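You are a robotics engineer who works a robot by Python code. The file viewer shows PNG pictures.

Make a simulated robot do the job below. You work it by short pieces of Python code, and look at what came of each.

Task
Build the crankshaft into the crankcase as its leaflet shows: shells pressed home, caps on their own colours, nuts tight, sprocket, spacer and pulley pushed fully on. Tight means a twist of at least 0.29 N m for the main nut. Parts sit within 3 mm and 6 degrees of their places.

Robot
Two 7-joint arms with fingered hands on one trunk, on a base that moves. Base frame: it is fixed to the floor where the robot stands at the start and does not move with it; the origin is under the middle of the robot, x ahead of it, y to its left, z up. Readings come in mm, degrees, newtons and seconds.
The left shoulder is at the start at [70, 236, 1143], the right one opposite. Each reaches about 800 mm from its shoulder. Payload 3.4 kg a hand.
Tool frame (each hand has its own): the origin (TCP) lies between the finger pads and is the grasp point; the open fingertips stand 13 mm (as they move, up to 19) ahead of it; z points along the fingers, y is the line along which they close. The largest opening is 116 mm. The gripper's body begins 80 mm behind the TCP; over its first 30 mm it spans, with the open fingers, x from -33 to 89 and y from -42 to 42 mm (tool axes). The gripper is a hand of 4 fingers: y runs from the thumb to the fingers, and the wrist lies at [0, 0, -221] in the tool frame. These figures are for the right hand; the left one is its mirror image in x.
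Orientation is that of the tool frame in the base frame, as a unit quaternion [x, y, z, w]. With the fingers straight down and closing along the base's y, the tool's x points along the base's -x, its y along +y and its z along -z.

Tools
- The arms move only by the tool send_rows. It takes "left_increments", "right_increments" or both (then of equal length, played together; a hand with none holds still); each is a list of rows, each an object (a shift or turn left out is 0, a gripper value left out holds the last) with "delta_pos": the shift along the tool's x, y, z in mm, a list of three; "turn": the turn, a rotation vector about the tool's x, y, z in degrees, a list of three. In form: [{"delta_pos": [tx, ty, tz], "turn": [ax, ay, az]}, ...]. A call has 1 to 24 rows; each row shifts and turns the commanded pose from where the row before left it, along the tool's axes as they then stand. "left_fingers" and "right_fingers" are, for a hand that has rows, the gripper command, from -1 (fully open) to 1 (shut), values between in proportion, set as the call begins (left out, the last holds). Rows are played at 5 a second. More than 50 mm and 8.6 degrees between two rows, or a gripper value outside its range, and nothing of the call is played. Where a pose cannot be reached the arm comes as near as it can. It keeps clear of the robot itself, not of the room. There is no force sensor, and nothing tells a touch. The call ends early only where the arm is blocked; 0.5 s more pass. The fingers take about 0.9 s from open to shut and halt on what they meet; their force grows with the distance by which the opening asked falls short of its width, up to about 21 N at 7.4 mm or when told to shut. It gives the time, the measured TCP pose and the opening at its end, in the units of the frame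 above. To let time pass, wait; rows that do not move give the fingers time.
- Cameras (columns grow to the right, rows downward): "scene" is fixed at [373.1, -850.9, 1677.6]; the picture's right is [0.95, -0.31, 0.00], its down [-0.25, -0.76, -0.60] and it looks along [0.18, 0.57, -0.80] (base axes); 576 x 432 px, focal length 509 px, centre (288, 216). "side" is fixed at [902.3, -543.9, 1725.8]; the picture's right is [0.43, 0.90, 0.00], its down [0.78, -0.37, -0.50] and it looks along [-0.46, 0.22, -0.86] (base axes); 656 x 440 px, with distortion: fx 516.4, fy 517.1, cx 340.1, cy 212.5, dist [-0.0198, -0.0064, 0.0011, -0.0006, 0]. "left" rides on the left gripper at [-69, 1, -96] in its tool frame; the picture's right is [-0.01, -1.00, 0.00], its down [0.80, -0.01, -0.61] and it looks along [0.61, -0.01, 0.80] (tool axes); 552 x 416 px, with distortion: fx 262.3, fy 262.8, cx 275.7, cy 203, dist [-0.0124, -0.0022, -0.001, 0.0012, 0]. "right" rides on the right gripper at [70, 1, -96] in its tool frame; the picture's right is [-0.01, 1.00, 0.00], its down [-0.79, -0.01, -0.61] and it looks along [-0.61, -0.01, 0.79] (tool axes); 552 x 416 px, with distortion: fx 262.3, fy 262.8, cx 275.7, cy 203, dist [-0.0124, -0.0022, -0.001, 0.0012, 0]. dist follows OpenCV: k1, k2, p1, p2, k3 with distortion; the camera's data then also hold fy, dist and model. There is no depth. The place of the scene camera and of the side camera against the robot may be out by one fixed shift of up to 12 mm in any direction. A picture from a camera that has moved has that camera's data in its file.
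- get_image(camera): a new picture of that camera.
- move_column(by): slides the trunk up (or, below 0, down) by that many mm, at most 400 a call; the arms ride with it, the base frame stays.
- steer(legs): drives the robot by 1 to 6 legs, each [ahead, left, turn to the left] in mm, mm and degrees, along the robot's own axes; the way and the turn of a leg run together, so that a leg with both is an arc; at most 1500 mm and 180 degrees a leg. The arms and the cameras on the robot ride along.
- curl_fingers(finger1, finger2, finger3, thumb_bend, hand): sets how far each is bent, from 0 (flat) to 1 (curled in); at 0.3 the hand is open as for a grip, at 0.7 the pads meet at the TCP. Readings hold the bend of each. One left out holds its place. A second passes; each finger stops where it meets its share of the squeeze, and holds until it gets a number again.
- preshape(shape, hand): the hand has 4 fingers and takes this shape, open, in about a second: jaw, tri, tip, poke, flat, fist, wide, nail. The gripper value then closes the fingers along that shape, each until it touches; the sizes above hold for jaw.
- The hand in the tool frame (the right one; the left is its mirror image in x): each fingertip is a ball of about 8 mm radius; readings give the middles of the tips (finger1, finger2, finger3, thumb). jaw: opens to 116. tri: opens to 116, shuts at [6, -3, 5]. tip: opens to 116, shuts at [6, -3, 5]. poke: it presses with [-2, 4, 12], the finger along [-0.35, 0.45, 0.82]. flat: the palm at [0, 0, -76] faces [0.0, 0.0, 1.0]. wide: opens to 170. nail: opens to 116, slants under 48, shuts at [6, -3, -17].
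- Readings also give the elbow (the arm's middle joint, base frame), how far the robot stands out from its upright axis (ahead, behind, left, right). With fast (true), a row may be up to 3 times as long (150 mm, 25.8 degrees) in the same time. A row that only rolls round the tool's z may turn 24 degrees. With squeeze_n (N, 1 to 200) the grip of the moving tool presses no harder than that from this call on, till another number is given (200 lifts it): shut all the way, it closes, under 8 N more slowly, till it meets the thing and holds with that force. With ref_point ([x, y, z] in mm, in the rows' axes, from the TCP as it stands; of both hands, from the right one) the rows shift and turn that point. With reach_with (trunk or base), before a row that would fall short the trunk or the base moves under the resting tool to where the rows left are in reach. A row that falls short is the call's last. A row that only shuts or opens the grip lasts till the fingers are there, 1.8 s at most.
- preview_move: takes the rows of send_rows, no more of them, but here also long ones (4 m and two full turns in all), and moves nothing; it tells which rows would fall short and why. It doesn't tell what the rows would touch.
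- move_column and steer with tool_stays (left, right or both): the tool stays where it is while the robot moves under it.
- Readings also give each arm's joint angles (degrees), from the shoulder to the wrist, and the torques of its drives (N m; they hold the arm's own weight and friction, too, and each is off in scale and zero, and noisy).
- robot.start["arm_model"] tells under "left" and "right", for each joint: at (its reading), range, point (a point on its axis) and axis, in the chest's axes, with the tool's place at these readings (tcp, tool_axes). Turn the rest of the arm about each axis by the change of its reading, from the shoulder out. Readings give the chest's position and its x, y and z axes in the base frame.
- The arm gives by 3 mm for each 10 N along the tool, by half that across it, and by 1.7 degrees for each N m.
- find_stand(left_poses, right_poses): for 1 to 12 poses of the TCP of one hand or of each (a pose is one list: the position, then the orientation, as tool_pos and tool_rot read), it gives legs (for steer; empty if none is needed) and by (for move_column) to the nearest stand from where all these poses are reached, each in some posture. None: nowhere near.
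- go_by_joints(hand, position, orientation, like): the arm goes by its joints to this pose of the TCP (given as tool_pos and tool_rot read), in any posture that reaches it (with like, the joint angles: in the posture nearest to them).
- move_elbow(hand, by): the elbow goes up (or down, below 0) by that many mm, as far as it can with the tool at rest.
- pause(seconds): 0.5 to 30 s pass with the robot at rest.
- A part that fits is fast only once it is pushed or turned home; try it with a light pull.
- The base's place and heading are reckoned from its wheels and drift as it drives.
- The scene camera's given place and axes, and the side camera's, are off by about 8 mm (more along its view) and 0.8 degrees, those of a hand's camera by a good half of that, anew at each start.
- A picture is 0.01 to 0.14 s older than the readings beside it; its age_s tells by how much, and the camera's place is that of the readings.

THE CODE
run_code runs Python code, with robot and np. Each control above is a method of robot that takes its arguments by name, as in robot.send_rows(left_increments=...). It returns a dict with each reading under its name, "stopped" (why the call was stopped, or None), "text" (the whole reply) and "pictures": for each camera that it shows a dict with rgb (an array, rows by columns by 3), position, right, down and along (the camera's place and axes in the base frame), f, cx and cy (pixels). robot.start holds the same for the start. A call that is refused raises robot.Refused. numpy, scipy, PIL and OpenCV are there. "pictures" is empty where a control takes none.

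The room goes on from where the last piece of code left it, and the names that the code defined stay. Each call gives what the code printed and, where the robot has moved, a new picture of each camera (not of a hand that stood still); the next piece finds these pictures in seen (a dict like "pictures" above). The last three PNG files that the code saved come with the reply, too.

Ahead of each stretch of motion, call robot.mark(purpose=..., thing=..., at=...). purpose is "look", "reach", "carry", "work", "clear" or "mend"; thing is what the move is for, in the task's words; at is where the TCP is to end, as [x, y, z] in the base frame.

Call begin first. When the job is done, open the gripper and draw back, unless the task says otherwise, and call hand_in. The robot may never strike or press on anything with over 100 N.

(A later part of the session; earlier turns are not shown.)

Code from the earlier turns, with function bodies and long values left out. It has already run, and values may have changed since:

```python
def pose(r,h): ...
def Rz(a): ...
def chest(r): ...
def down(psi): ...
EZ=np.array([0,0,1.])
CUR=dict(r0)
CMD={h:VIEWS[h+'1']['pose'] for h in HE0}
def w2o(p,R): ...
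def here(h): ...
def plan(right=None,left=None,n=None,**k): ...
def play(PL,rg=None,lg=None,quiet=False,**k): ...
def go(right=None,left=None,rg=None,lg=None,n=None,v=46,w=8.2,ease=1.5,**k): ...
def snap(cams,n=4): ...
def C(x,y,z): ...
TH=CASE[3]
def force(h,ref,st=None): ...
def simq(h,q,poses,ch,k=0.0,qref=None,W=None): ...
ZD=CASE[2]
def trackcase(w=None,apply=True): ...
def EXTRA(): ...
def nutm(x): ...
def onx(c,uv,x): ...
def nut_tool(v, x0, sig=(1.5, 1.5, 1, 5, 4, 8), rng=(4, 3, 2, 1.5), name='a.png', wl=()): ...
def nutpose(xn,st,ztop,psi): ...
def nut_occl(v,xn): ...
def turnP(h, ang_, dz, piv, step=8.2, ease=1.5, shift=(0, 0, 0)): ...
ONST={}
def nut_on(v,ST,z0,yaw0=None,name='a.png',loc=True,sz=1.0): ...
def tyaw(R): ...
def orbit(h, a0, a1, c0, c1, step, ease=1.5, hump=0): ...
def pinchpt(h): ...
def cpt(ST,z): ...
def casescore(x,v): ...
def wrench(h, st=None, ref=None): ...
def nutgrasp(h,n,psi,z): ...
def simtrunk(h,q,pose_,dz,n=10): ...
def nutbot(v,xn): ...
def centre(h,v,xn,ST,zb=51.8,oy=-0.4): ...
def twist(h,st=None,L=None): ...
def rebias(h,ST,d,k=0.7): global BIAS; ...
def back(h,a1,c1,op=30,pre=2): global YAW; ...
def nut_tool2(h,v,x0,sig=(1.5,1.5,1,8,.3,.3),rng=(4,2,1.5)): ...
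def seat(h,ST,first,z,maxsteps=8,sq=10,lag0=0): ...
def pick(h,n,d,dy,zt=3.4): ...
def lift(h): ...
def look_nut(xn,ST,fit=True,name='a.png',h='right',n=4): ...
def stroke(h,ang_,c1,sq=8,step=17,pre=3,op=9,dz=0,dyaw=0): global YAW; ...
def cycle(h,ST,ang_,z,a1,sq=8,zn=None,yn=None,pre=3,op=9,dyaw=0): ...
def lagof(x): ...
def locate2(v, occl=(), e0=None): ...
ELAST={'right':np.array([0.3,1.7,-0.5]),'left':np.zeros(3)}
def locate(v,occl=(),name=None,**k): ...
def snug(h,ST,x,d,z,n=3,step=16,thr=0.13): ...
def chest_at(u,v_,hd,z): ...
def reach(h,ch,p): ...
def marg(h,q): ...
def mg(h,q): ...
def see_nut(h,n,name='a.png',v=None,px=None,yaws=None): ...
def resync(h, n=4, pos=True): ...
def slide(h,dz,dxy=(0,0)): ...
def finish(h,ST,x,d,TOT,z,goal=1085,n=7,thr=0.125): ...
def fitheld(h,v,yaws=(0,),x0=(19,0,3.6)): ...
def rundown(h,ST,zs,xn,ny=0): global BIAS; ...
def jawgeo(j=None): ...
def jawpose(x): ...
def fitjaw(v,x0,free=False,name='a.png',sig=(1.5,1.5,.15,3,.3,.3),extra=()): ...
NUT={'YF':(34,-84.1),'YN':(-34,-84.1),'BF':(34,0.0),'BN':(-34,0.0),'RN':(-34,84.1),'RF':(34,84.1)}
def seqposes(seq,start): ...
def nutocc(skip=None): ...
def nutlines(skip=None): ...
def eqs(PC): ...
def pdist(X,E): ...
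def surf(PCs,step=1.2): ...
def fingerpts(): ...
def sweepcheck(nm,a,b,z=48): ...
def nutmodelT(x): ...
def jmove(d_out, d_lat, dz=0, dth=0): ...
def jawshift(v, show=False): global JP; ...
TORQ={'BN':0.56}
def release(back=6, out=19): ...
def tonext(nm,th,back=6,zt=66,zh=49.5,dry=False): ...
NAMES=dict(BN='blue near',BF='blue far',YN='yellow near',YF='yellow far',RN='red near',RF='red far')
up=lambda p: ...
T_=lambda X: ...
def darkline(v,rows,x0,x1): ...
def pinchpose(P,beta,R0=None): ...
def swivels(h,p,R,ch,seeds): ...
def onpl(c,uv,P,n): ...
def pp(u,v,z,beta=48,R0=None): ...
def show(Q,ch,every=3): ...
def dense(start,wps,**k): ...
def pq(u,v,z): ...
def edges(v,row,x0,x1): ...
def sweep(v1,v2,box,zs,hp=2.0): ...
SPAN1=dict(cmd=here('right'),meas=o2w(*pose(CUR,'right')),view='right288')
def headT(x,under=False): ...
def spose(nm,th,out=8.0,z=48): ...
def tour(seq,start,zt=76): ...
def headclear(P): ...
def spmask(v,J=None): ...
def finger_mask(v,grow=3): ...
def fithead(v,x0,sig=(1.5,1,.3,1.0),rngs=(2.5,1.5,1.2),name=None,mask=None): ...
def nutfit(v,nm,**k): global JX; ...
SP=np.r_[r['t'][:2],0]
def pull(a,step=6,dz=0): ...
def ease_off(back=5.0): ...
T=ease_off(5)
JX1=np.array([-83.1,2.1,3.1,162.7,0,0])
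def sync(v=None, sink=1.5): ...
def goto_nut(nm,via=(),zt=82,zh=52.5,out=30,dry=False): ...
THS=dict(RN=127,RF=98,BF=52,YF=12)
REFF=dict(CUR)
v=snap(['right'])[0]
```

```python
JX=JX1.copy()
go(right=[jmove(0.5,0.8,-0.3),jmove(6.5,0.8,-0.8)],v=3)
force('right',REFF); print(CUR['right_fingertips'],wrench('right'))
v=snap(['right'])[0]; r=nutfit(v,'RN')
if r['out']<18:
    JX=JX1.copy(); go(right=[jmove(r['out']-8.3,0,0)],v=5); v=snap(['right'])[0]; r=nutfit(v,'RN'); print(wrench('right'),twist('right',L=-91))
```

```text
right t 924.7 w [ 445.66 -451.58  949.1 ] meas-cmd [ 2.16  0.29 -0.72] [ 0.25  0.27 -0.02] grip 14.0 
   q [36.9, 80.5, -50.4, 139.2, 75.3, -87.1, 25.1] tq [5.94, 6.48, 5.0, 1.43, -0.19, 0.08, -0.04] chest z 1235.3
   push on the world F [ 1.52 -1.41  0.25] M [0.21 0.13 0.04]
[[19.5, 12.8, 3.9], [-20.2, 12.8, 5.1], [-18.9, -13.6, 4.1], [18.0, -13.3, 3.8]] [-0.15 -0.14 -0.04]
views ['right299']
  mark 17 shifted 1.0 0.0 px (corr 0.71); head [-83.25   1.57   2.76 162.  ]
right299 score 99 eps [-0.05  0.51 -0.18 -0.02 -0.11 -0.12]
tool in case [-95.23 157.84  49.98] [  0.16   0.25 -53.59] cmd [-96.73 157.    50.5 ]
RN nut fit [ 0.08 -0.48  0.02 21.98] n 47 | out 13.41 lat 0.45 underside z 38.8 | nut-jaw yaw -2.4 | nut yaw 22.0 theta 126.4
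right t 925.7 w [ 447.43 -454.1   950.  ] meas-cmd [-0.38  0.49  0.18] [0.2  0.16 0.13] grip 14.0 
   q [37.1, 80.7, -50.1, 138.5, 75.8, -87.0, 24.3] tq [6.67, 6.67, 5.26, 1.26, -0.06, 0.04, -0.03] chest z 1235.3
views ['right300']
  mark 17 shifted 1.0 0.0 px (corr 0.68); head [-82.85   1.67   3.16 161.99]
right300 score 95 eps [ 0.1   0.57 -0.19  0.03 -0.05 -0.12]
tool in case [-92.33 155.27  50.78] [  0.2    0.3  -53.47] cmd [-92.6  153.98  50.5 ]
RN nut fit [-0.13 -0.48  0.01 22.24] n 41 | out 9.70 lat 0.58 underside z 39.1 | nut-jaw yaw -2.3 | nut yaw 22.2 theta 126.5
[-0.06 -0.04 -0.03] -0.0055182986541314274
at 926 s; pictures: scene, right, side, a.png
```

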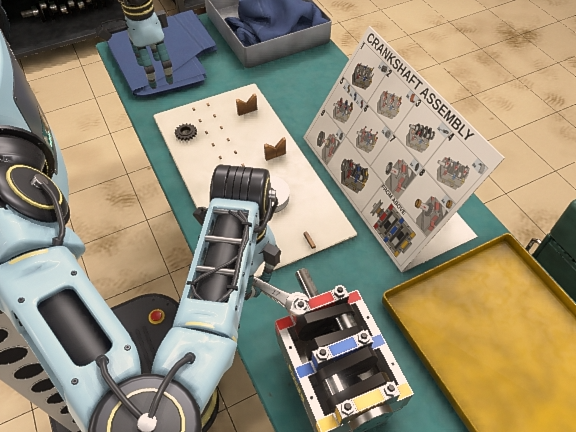

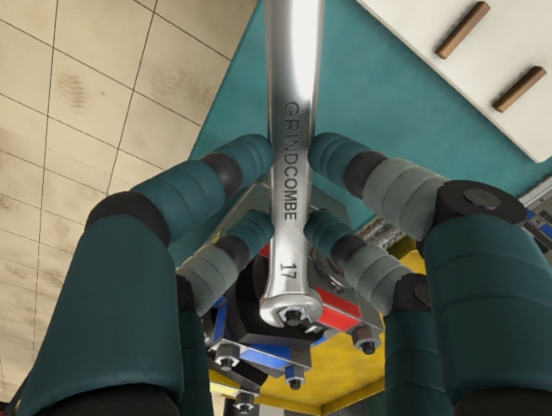

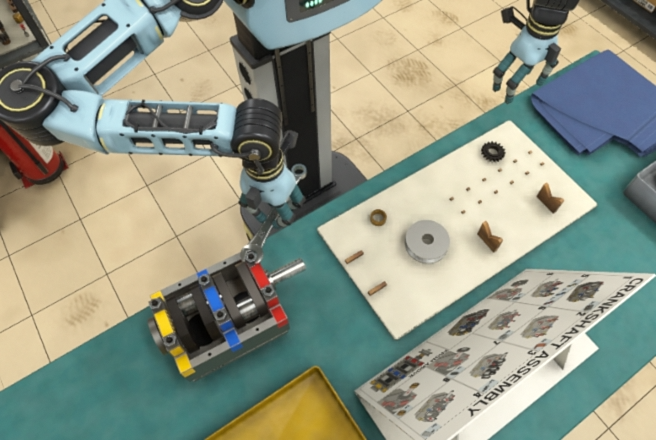

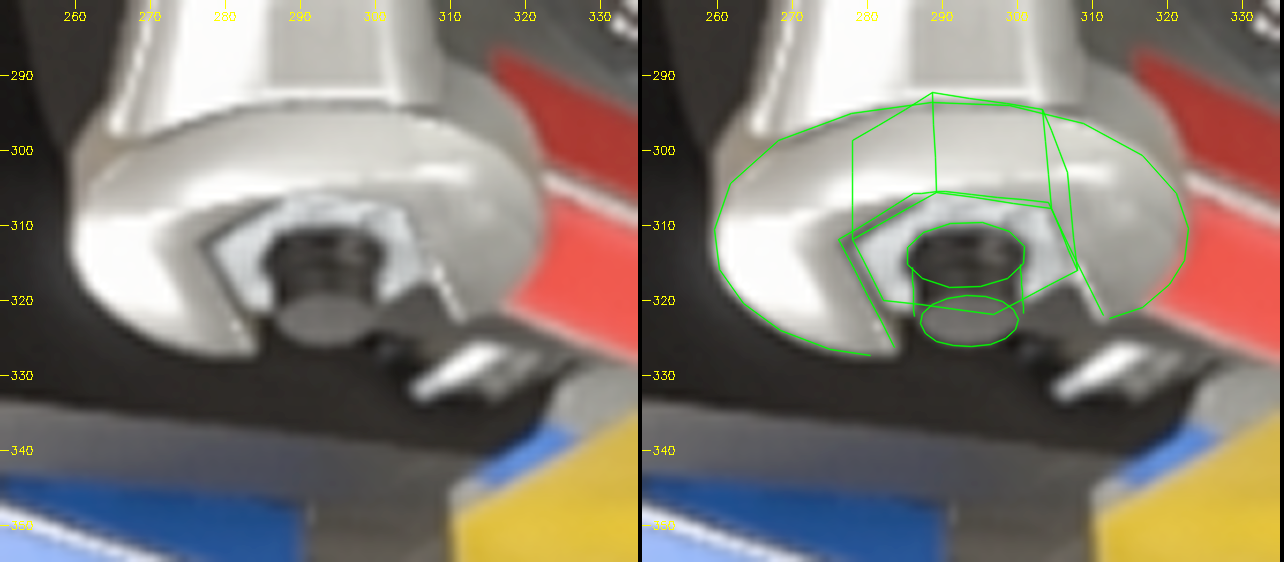

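```python
SP=np.r_[r['t'][:2],0]; print(SP)
T=pull(32,dz=0.3)
w=snap(['right','side'],n=1); r=nutfit(w[0],'RN',yaw0=23-26,sy=10); trackcase(w[1],apply=False)
```

```text
[-92.25   4.12   0.  ]
right t 927.5 w [ 491.21 -431.96  951.6 ] meas-cmd [-2.08 -0.24  1.48] [0.24 0.1  0.41] grip 14.0 
   q [42.4, 68.4, -51.7, 128.4, 73.3, -94.2, 54.5] tq [9.68, 4.23, 6.67, 1.19, -0.69, 0.67, 0.13] chest z 1236.0
  wrench [-0.94  0.15  0.13] twist 0.517 side force 4.2 tips [[19.5, 12.8, 3.9], [-20.2, 12.8, 5.1], [-18.9, -13.6, 4.1], [18.0, -15.5, 3.7]]
views ['right301', 'side301']
  mark 17 shifted 2.0 0.0 px (corr 0.50); head [-82.78   2.88   3.64 161.5 ]
right301 score 140 eps [ 0.49  0.89 -0.79  0.04  0.05 -0.08]
tool in case [-47.14 175.54  51.64] [  0.08   0.36 -85.21] cmd [-45.76 173.92  50.8 ]
RN nut fit [-0.04 -0.32  0.05 -5.26] n 42 | out 10.08 lat 0.71 underside z 39.5 | nut-jaw yaw 1.5 | nut yaw 54.7 theta 94.8
case moved [ 0.04  0.16 -0.   -0.05]
at 927 s; pictures: scene, right, side, a.png
```

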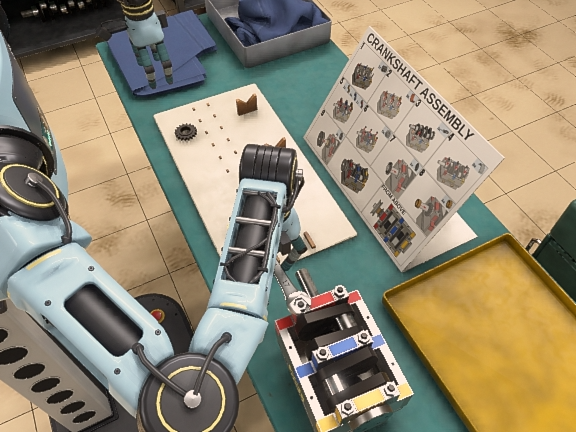

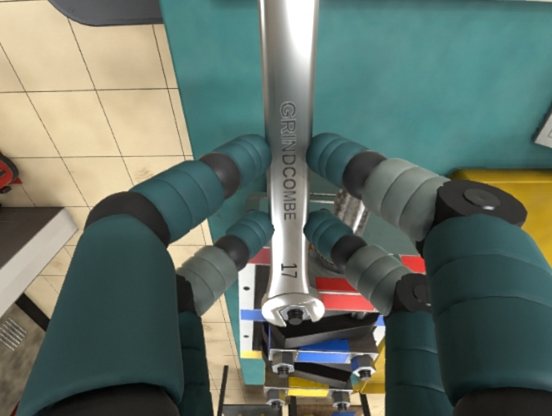

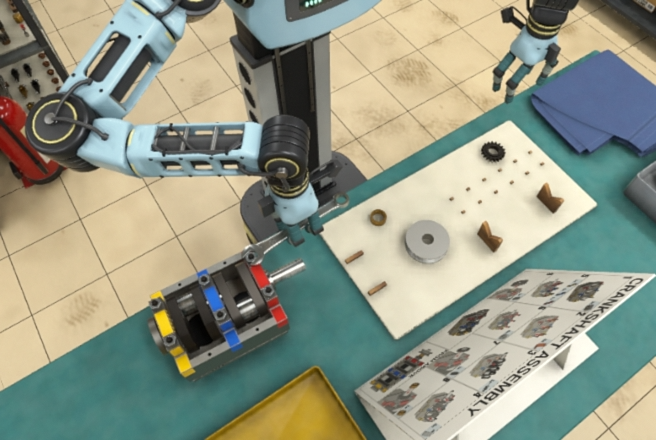

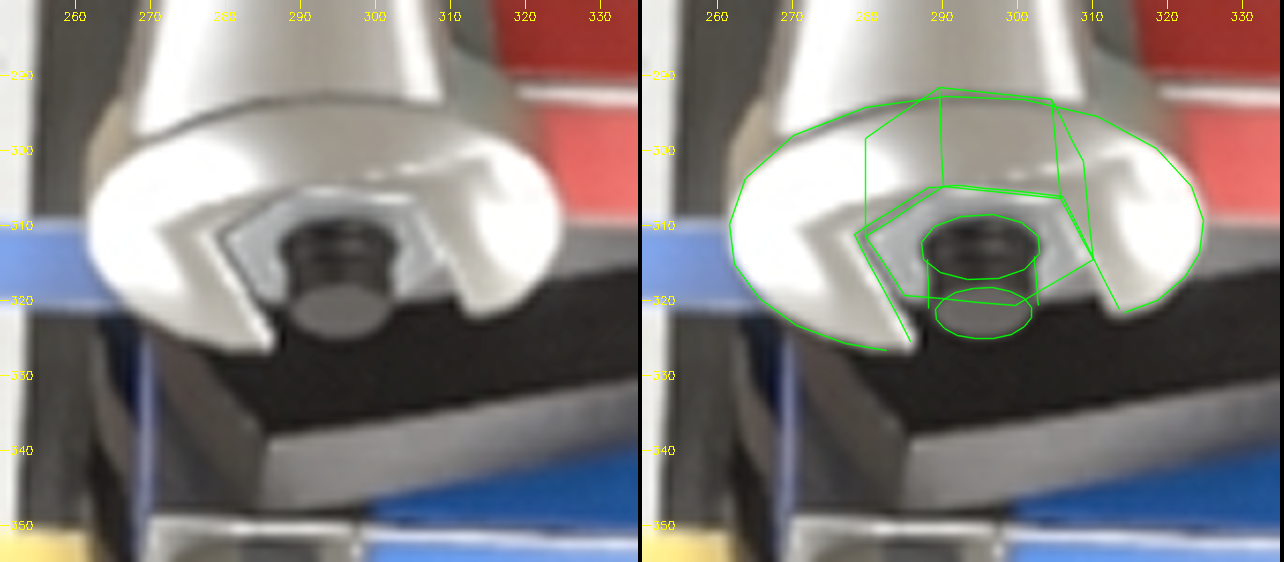

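```python
T=pull(5); TORQ['RN']=T
T=ease_off(4.5)
if abs(T)<0.2:
    JX=JX1.copy(); go(right=[jmove(-21,0,0.3)],v=7); print(CUR['right_fingertips'])
v=snap(['right'])[0]; r=nutfit(v,'RN',yaw0=-10,sy=8)
```

```text
right t 928.5 w [ 499.14 -429.56  950.4 ] meas-cmd [-2.14  1.02  0.28] [0.22 0.57 0.21] grip 14.1 
   q [42.8, 66.8, -51.5, 126.3, 73.2, -95.0, 58.6] tq [10.43, 3.94, 6.96, 1.22, -0.87, 0.95, 0.11] chest z 1236.0
  wrench [-1.23  0.36  0.11] twist 0.615 side force 5.5 tips [[18.6, 11.1, 4.1], [-20.2, 12.8, 5.1], [-19.5, -15.2, 3.9], [18.0, -15.5, 3.7]]
  eased: wrench [0.06 0.06 0.03] twist 0.007
right t 931.0 w [ 484.77 -411.47  949.8 ] meas-cmd [-0.48  1.07 -0.62] [0.46 0.36 0.01] grip 14.1 
   q [42.6, 64.8, -52.4, 129.4, 71.8, -96.0, 58.8] tq [8.47, 3.98, 5.37, 2.33, 0.08, 0.01, 0.03] chest z 1236.2
[[18.6, 13.0, 3.9], [-18.8, 14.1, 5.3], [-19.5, -15.2, 3.9], [18.0, -15.5, 3.7]]
views ['right302']
  mark 17 shifted 1.0 0.0 px (corr 0.47); head [-83.42   2.19   2.87 162.  ]
right302 score 127 eps [ 0.3  -0.01 -0.47 -0.05 -0.02 -0.05]
tool in case [-52.48 195.02  50.36] [  0.14   0.53 -86.01] cmd [-52.59 193.58  51.1 ]
RN nut fit [-0.3  -0.46  0.13 -7.82] n 62 | out 30.12 lat 1.15 underside z 38.6 | nut-jaw yaw 0.2 | nut yaw 52.2 theta 94.0
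at 931 s; pictures: scene, right, side, a.png
```

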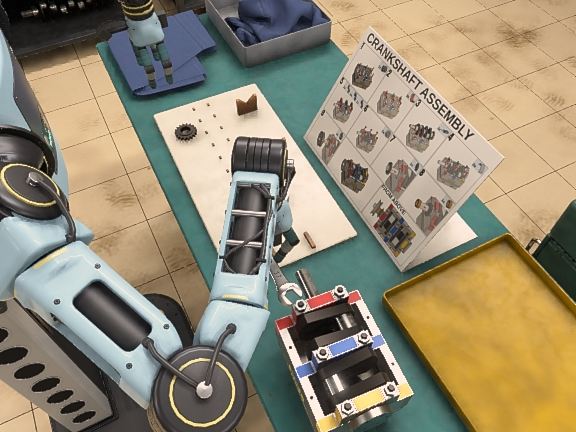

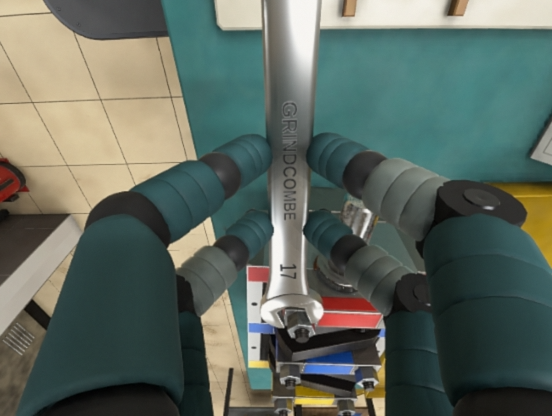

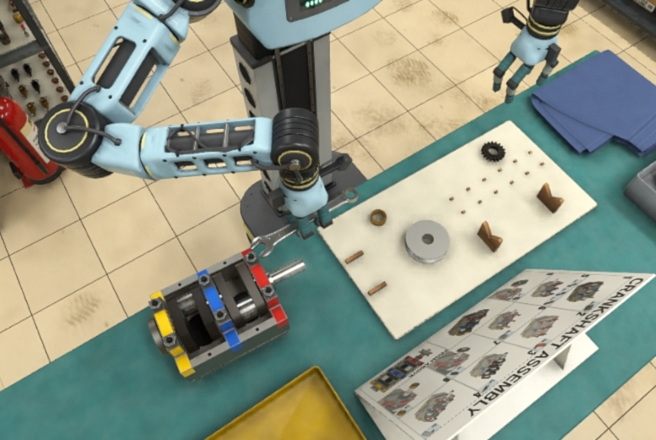

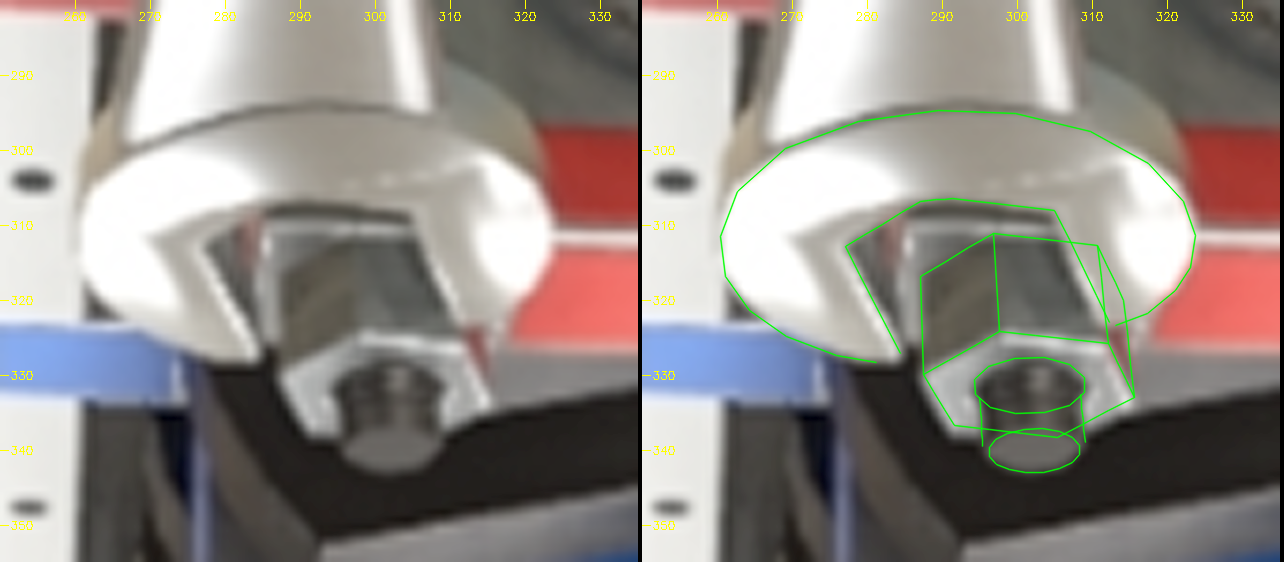

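```python
ONST[NUT['RN']]=(44.8,52.2); JX1=np.array([-83.2,2.1,3.0,162.3,0,0]); JX=JX1.copy()
r=goto_nut('RF',zt=74,zh=51)
```

```text
theta 97.1 rows 8 margin 14 end q [ 48.  57. -54. 115.  70. -98.  48.]
spanner/finger clearance 4/73 10/74 12/76 20/73 14/75 9/72 5/70 5/69
right t 933.1 w [ 549.33 -407.29  951.3 ] meas-cmd [2.77 1.35 0.98] [0.31 0.19 0.01] grip 14.2 
   q [48.1, 56.2, -52.9, 114.7, 70.3, -99.0, 48.0] tq [9.68, 4.3, 5.86, 2.62, -0.01, 0.06, 0.04] chest z 1236.2
[[18.6, 13.0, 3.9], [-18.8, 14.1, 5.3], [-18.5, -13.7, 4.3], [17.9, -13.8, 5.0]]
views ['right303']
  mark 17 shifted 1.5 0.0 px (corr 0.72); head [-83.15   2.15   3.09 161.3 ]
right303 score 91 eps [ 0.79  0.8   0.09 -0.02 -0.12 -0.02]
tool in case [ 11.34 196.09  52.58] [  0.23   0.31 -82.89] cmd [  8.84 193.65  51.  ]
RF nut fit [ 0.3  -0.12  0.05 55.05] n 60 | out 31.51 lat 3.53 underside z 40.8 | nut-jaw yaw -0.8 | nut yaw 55.0 theta 97.1
at 933 s; pictures: scene, right, side, a.png
```

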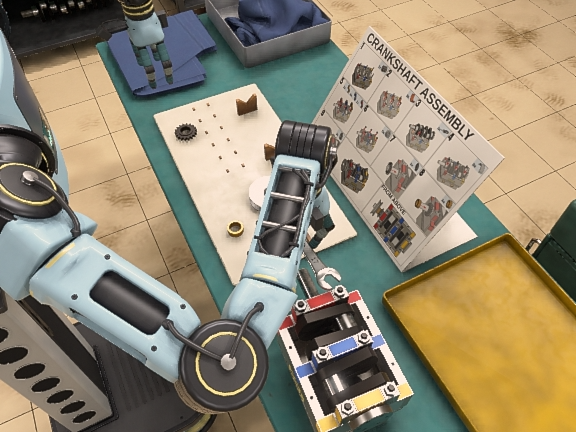

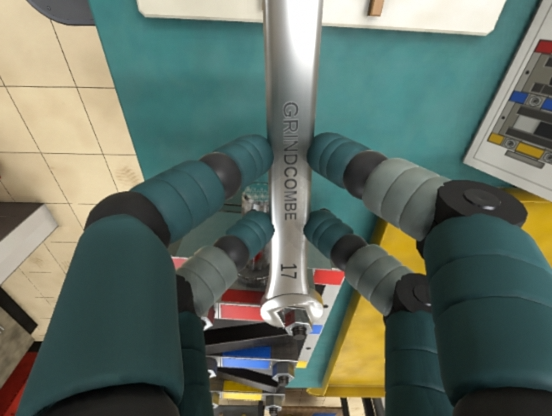

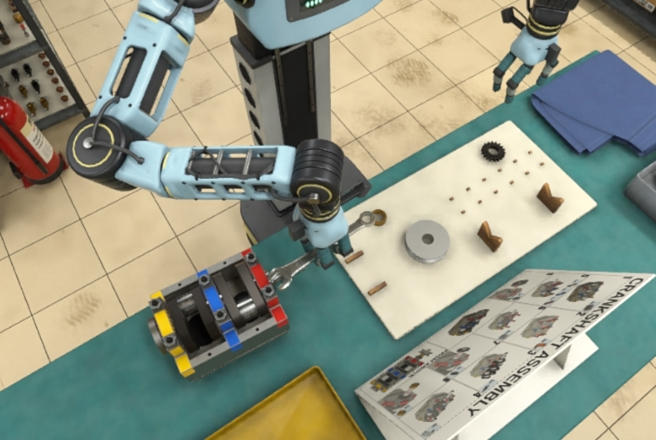

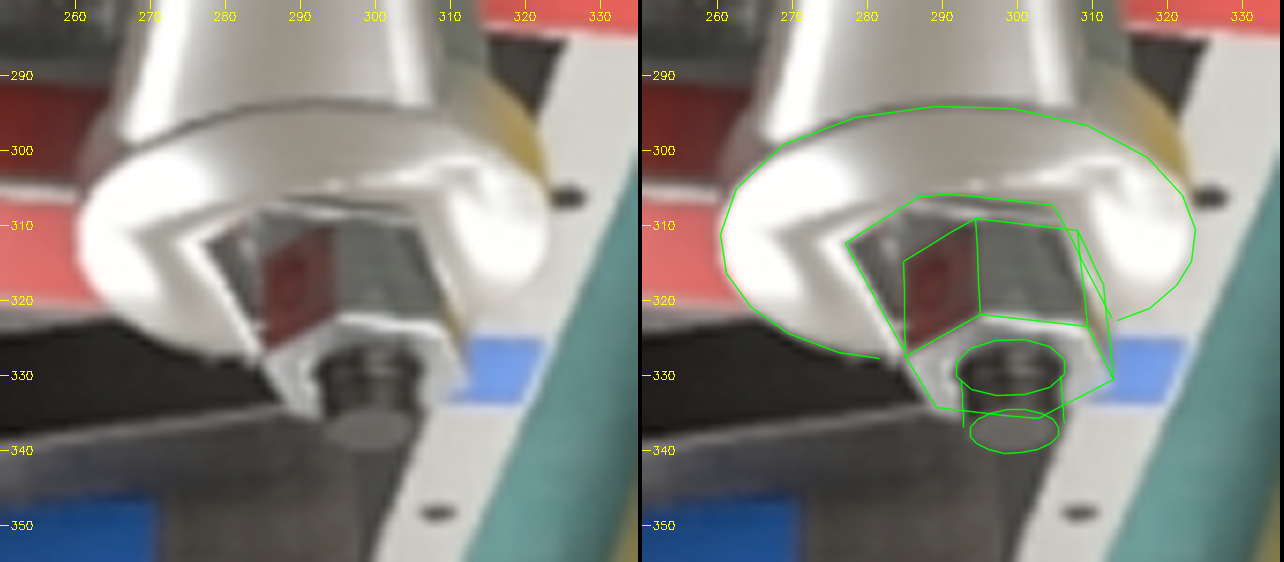

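```python
robot.mark(purpose='work',thing='tighten the red far main nut with the spanner',at=w2o(*spose('RF',60))[0].round().tolist())
def latof(r):
    jp,jR=jawpose(np.r_[JX[:3],JX1[3]-(JX[1]-JX1[1])*0.7,0,0]); return (jR.T@(r['t']-jp))[1]-0.65+(JX1[1]-JX[1])*1.0
def step_in(nm,d,lat,dz=0,v=4):
    global JX
    JX=JX1.copy(); go(right=[jmove(d*0.3,lat,dz),jmove(d,lat,dz)],v=v); print('  ',CUR['right_fingertips'],wrench('right'))
    vv=snap(['right'])[0]; r=nutfit(vv,nm); r['L']=latof(r); print('   needed side shift %.2f'%r['L']); return r
r=step_in('RF',5,1.0,-1.0)
```

```text
right t 933.9 w [ 548.98 -410.99  949.7 ] meas-cmd [0.91 2.51 0.38] [0.4  0.12 0.17] grip 14.2 
   q [47.7, 56.9, -52.7, 114.7, 70.4, -98.4, 47.5] tq [9.66, 4.38, 6.02, 2.61, 0.09, 0.09, -0.03] chest z 1236.2
   [[18.6, 13.0, 3.9], [-18.8, 14.1, 5.3], [-18.5, -13.7, 4.3], [17.9, -13.8, 5.0]] [ 0.    0.12 -0.03]
views ['right304']
  mark 17 shifted 1.5 0.0 px (corr 0.71); head [-83.09   2.15   3.11 161.23]
right304 score 93 eps [ 0.    1.76  0.59  0.02 -0.12 -0.05]
tool in case [ 10.84 193.59  51.41] [  0.41   0.27 -82.87] cmd [ 10.03 188.7   50.  ]
RF nut fit [ 0.04 -0.09  0.01 55.25] n 57 | out 29.39 lat 2.31 underside z 39.5 | nut-jaw yaw -0.6 | nut yaw 55.3 theta 97.1
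   needed side shift 1.08
at 934 s; pictures: scene, right, side, a.png
```

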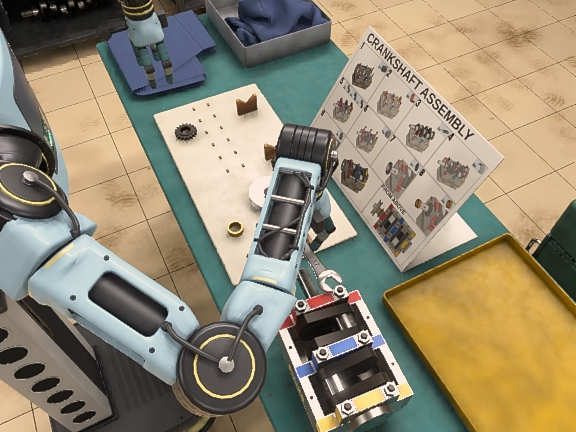

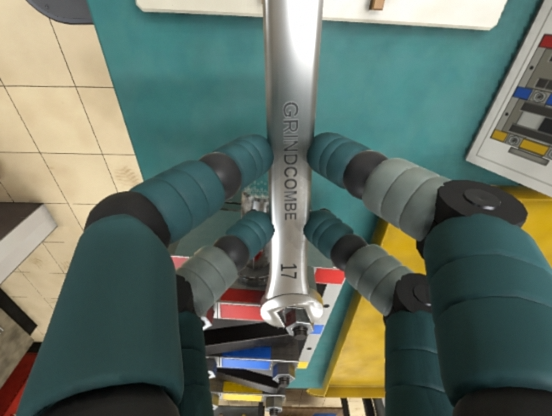

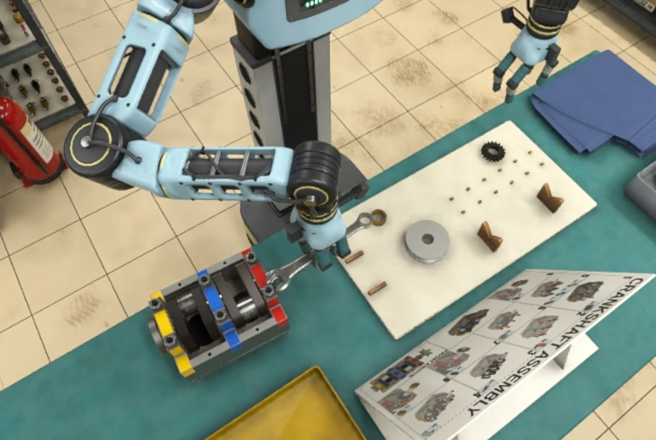

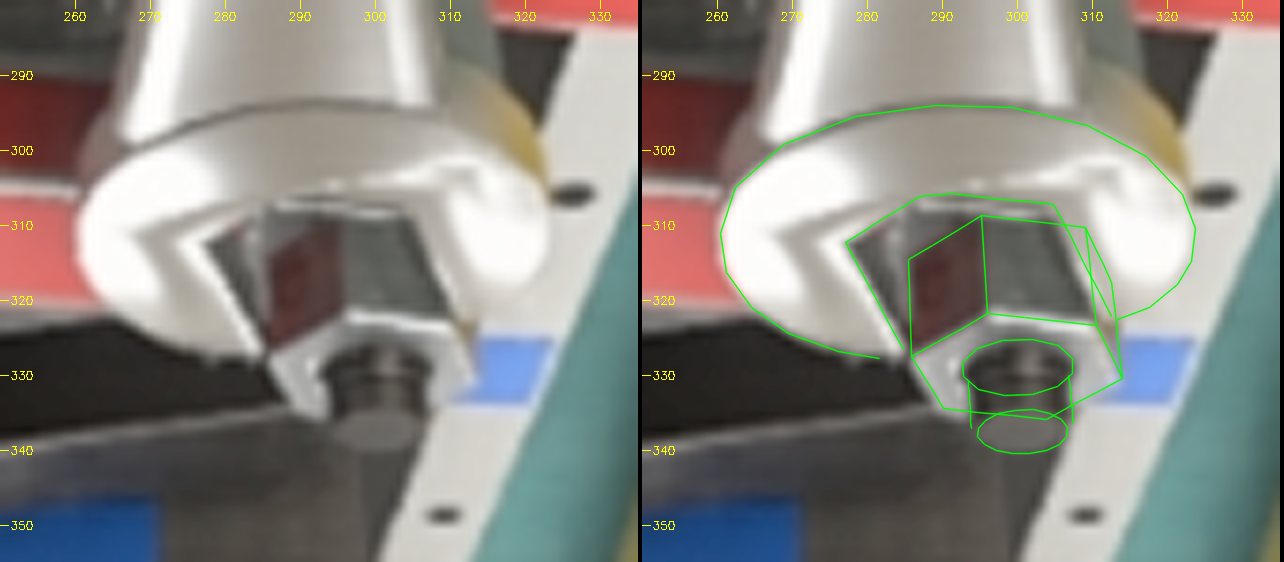

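```python
r=step_in('RF',9.5,0.9,0)
if r['out']<20.5 and abs(JX[1]-JX1[1])<2.5:
    r=step_in('RF',r['out']-8.6,np.clip(r['L'],-1,1)*0.7,0,v=6); print(twist('right',L=-91))
```

```text
right t 935.3 w [ 553.07 -419.64  949.7 ] meas-cmd [1.27 2.64 0.38] [0.4  0.12 0.17] grip 14.2 
   q [47.4, 58.2, -52.2, 114.2, 70.9, -97.8, 45.8] tq [9.81, 5.27, 5.75, 1.96, -0.13, -0.3, 0.09] chest z 1235.4
   [[18.6, 13.0, 3.9], [-18.8, 14.1, 5.3], [-18.5, -13.7, 4.3], [17.9, -13.8, 5.0]] [ 0.12 -0.3   0.09]
views ['right305']
  mark 17 shifted 2.0 0.0 px (corr 0.71); head [-83.25   2.64   3.3  161.06]
right305 score 90 eps [-0.48  1.15 -0.24  0.09 -0.08  0.03]
tool in case [ 13.79 183.4   51.24] [  0.4    0.36 -82.77] cmd [ 13.19 179.69  50.  ]
RF nut fit [ 0.02 -0.31 -0.05 52.21] n 50 | out 18.78 lat 1.28 underside z 39.1 | nut-jaw yaw -4.0 | nut yaw 52.2 theta 97.2
   needed side shift -0.19
right t 936.5 w [ 558.26 -429.01  950.6 ] meas-cmd [1.5  2.17 1.28] [ 0.32  0.03 -0.08] grip 14.2 
   q [47.2, 59.2, -51.8, 113.1, 71.3, -97.3, 44.0] tq [9.68, 6.25, 6.32, 1.22, -0.35, -0.36, -0.02] chest z 1235.4
   [[18.6, 13.0, 3.9], [-18.8, 14.1, 5.3], [-18.5, -13.7, 4.3], [17.9, -13.8, 5.0]] [ 0.01 -0.51 -0.02]
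views ['right306']
  mark 17 shifted 2.0 -0.5 px (corr 0.72); head [-83.02   2.19   3.48 161.18]
right306 score 82 eps [ 0.64  0.07 -0.35  0.03 -0.09 -0.03]
tool in case [ 18.67 173.5   50.55] [  0.36   0.26 -82.93] cmd [ 17.58 170.51  50.  ]
RF nut fit [ 0.1  -0.4  -0.03 48.28] n 33 | out 8.28 lat 0.65 underside z 38.5 | nut-jaw yaw -7.6 | nut yaw 48.3 theta 97.1
   needed side shift -0.25
-0.024895811557087647
at 936 s; pictures: scene, right, side, a.png
```

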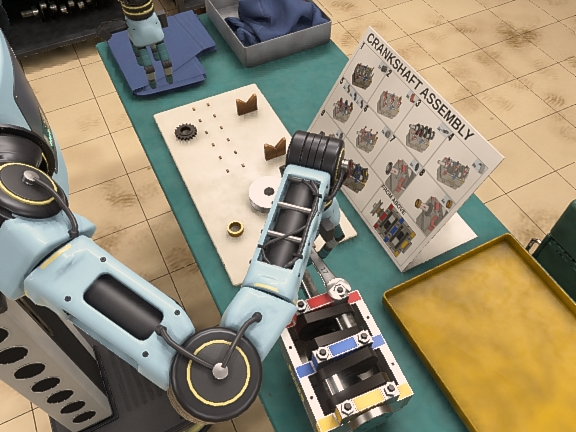

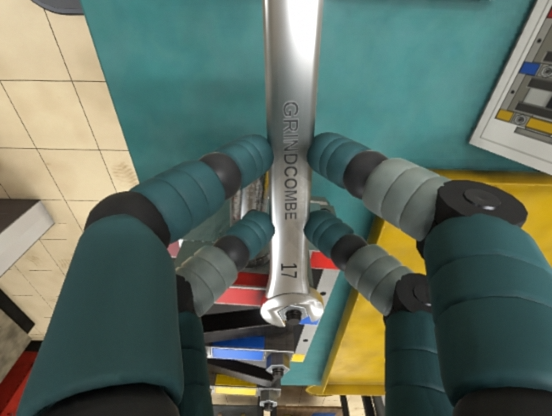

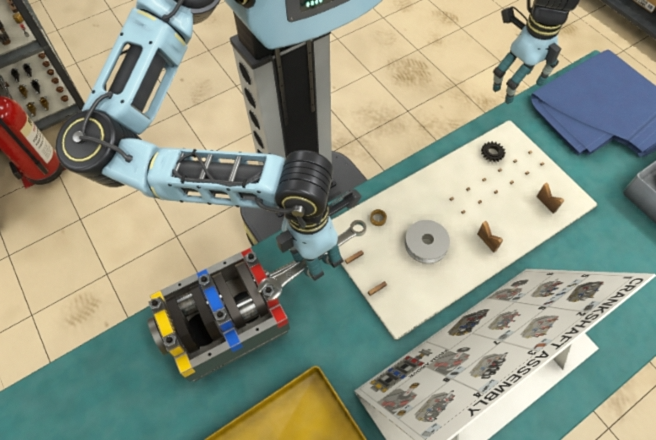

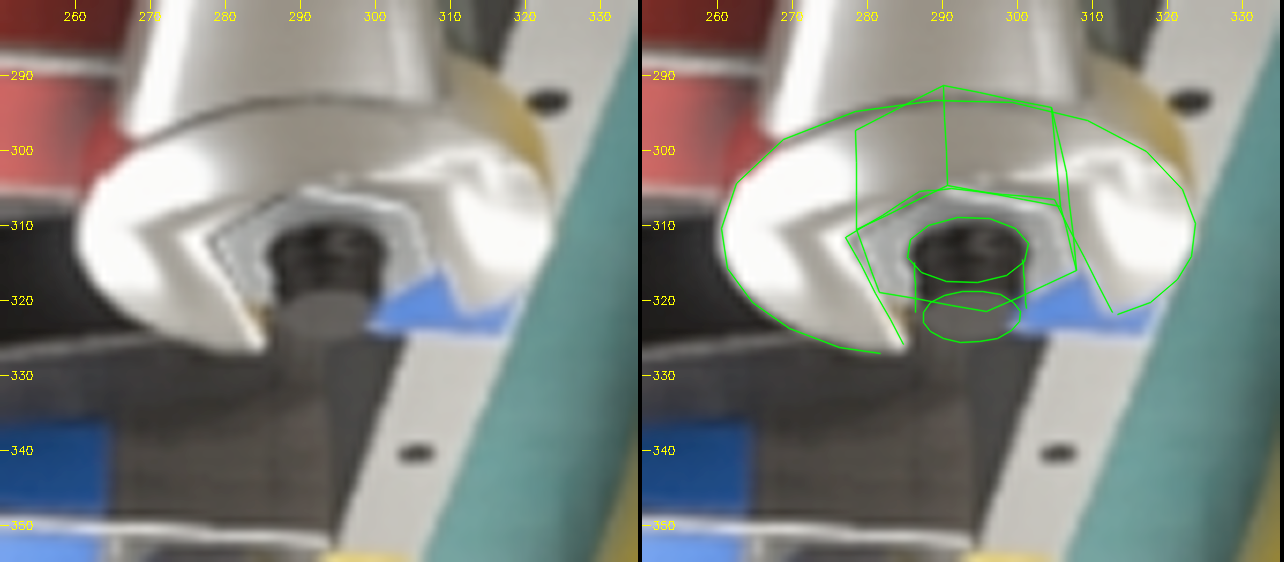

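```python
SP=np.r_[r['t'][:2],0]; print(SP)
def pull(a,step=6,dz=0,back=0):
    p,R=here('right'); play({'right':turnP('right',a,dz,SP,step=step,shift=R[:,0]*back)})
    M=wrench('right'); T=twist('right',L=SP[0]); print('  wrench',M,'twist %.3f'%T,'side force %.1f'%(-M[0]/0.225),'tips',CUR['right_fingertips']); return T
T=pull(36,back=0.7)
w=snap(['right','side'],n=1); r=nutfit(w[0],'RF',yaw0=54.8-31,sy=10); trackcase(w[1],apply=False)
```

```text
[-91.06   4.25   0.  ]
right t 938.7 w [ 613.1  -433.41  948.8 ] meas-cmd [ 0.33  1.6  -0.52] [ 0.32 -0.07  0.07] grip 14.2 
   q [49.9, 51.0, -49.4, 98.6, 67.2, -99.9, 71.2] tq [11.24, 5.85, 6.45, 2.08, -0.58, -0.21, 0.09] chest z 1235.4
  wrench [-0.47 -0.38  0.09] twist 0.282 side force 2.1 tips [[18.6, 13.0, 3.9], [-18.8, 14.1, 5.3], [-18.5, -13.7, 4.3], [17.9, -14.8, 3.6]]
views ['right307', 'side307']
  mark 17 shifted 1.5 -0.5 px (corr 0.49); head [-82.93   2.59   3.45 161.43]
right307 score 133 eps [-0.12 -1.86 -0.84  0.01  0.06 -0.04]
tool in case [ 73.01 164.3   49.87] [   0.24    0.38 -118.85] cmd [ 73.26 163.14  50.  ]
RF nut fit [-0.29 -0.76  0.14 25.56] n 39 | out 7.27 lat 0.26 underside z 37.9 | nut-jaw yaw 5.8 | nut yaw 25.6 theta 61.2
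case moved [ 0.02  0.44 -0.   -0.01]
at 939 s; pictures: scene, right, side, a.png
```

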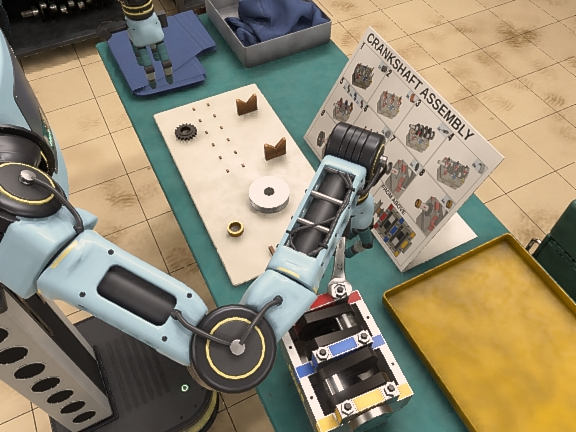

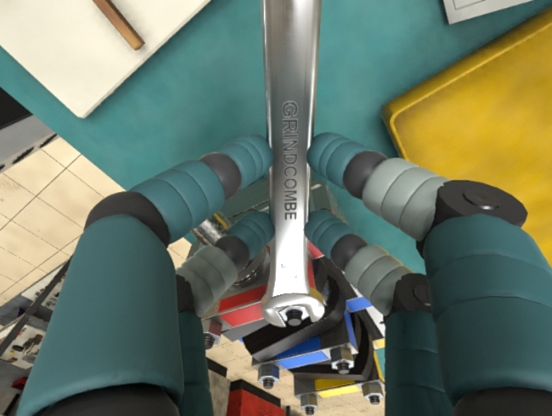

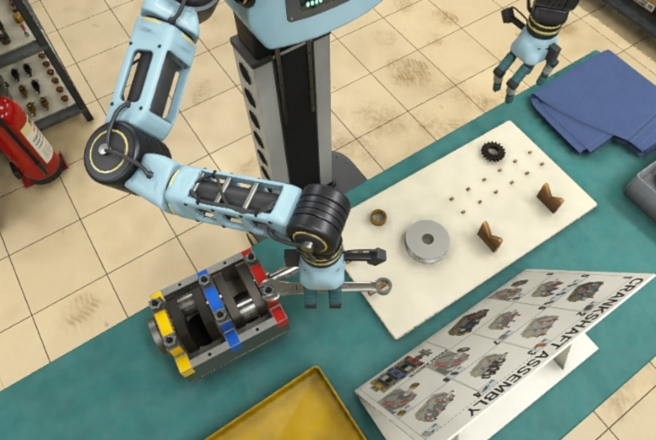

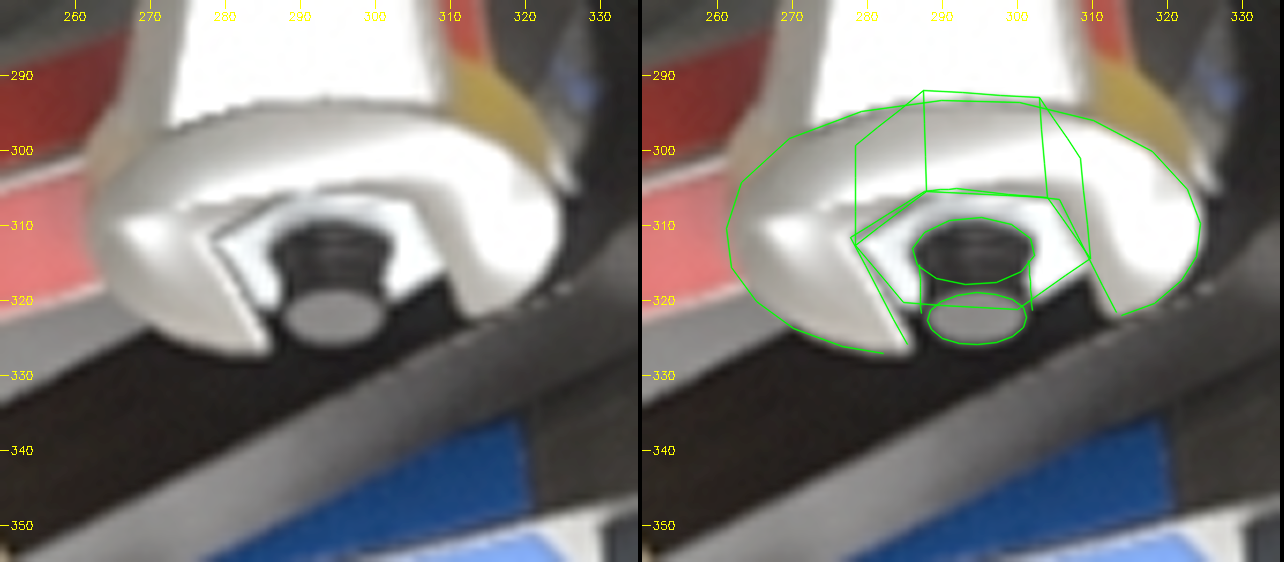

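```python
T=pull(15)
k=0
while T<0.54 and k<2:
    T=pull(min(12,max(5,(0.6-T)/0.017))); k+=1
w=snap(['right','side'],n=1); print(tyaw(here('right')[1])-TH+180); trackcase(w[1],apply=False)
```

```text
right t 939.9 w [ 631.86 -445.05  948.7 ] meas-cmd [-1.51  1.88 -0.62] [0.16 0.2  0.38] grip 14.3 
   q [52.1, 49.5, -49.8, 92.7, 66.9, -99.7, 81.8] tq [12.89, 5.48, 6.48, 1.21, -1.02, -0.08, 0.14] chest z 1234.9
  wrench [-0.99 -0.22  0.14] twist 0.540 side force 4.4 tips [[18.6, 13.0, 3.9], [-18.8, 14.1, 5.3], [-18.5, -13.7, 4.3], [17.9, -14.8, 3.6]]
views ['right308', 'side308']
46.10000000000005
case moved [ 0.08 -0.13 -0.   -0.09]
at 940 s; pictures: scene, right, side
```

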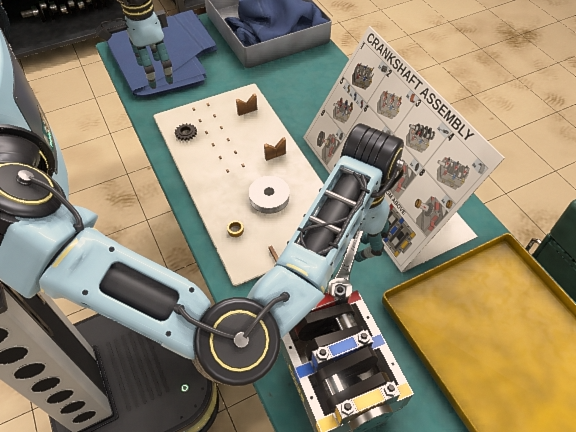

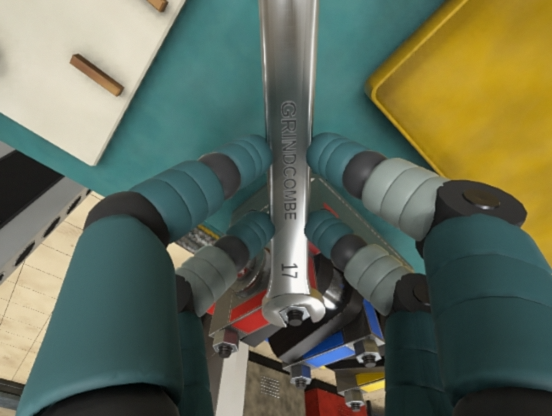

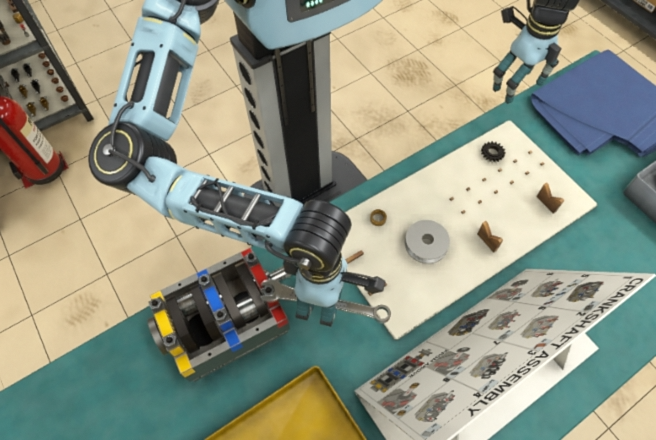

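```python
TORQ['RF']=0.56
def leave(nm,back=4.5):
    global JX
    T=ease_off(back)
    if abs(T)>0.2: raise RuntimeError('still loaded')
    JX=JX1.copy(); go(right=[jmove(-22,0,0.3)],v=7); print(CUR['right_fingertips'])
    ty=tyaw(here('right')[1])-TH; v=snap(['right'])[0]; r=nutfit(v,nm,yaw0=(ty+180-JX1[3])%60,sy=8,name='b.png'); ONST[NUT[nm]]=(44.8,r['nyaw'])
    if r['out']<27 or abs(JX[2]-JX1[2])>1.5: raise RuntimeError('look first')
    return r
leave('RF')
r=goto_nut('BF',zt=78,zh=51.5); print(latof(r))
```

```text
eased: wrench [-0.11 -0.62 -0.08] twist -0.035
right t 942.1 w [ 635.67 -420.49  949.3 ] meas-cmd [ 1.32  1.41 -0.32] [ 0.1   0.31 -0.01] grip 14.7 
   q [53.6, 45.8, -51.1, 91.5, 65.6, -100.7, 79.9] tq [12.95, 2.98, 5.8, 2.93, -0.04, 0.08, 0.05] chest z 1236.0
[[18.6, 13.0, 3.9], [-18.8, 14.1, 5.3], [-18.9, -14.4, 3.6], [17.8, -14.2, 3.8]]
views ['right309']
  mark 17 shifted 1.0 0.0 px (corr 0.51); head [-83.09   1.85   3.27 161.74]
right309 score 124 eps [-0.01 -1.25 -0.28 -0.03 -0.02 -0.09]
tool in case [ 96.62 175.63  49.63] [  -0.2     0.24 -129.49] cmd [ 95.62 174.87  50.3 ]
RF nut fit [-0.28 -0.59  0.01  6.74] n 62 | out 29.17 lat 0.97 underside z 38.4 | nut-jaw yaw -2.0 | nut yaw 6.7 theta 50.5
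theta 51.5 rows 9 margin 12 end q [ 51.  56. -48.  90.  69. -97.  69.]
spanner/finger clearance 3/67 10/70 15/68 17/53 24/37 17/29 10/23 6/20 6/18
right t 944.4 w [ 639.05 -500.54  949.1 ] meas-cmd [ 0.42  1.27 -1.72] [ 0.15  0.21 -0.4 ] grip 14.6 
   q [50.0, 55.5, -46.7, 90.3, 68.7, -98.1, 69.4] tq [11.12, 5.17, 6.06, 2.72, 0.0, 0.08, 0.01] chest z 1236.0
[[18.6, 13.0, 3.9], [-18.8, 14.1, 5.3], [-18.9, -14.4, 3.6], [17.8, -14.2, 3.8]]
views ['right310']
  mark 17 shifted 1.0 0.0 px (corr 0.46); head [-83.04   1.62   3.36 161.75]
right310 score 123 eps [ 0.65 -0.74 -0.32  0.07 -0.03  0.01]
tool in case [95.72 95.58 50.49] [  -0.09    0.46 -128.84] cmd [94.86 94.84 51.5 ]
BF nut fit [-0.22 -0.46  0.03 11.32] n 61 | out 32.34 lat -0.29 underside z 38.8 | nut-jaw yaw 1.9 | nut yaw 11.3 theta 51.2
-0.9588219587304239
at 944 s; pictures: scene, right, side, b.png, a.png
```

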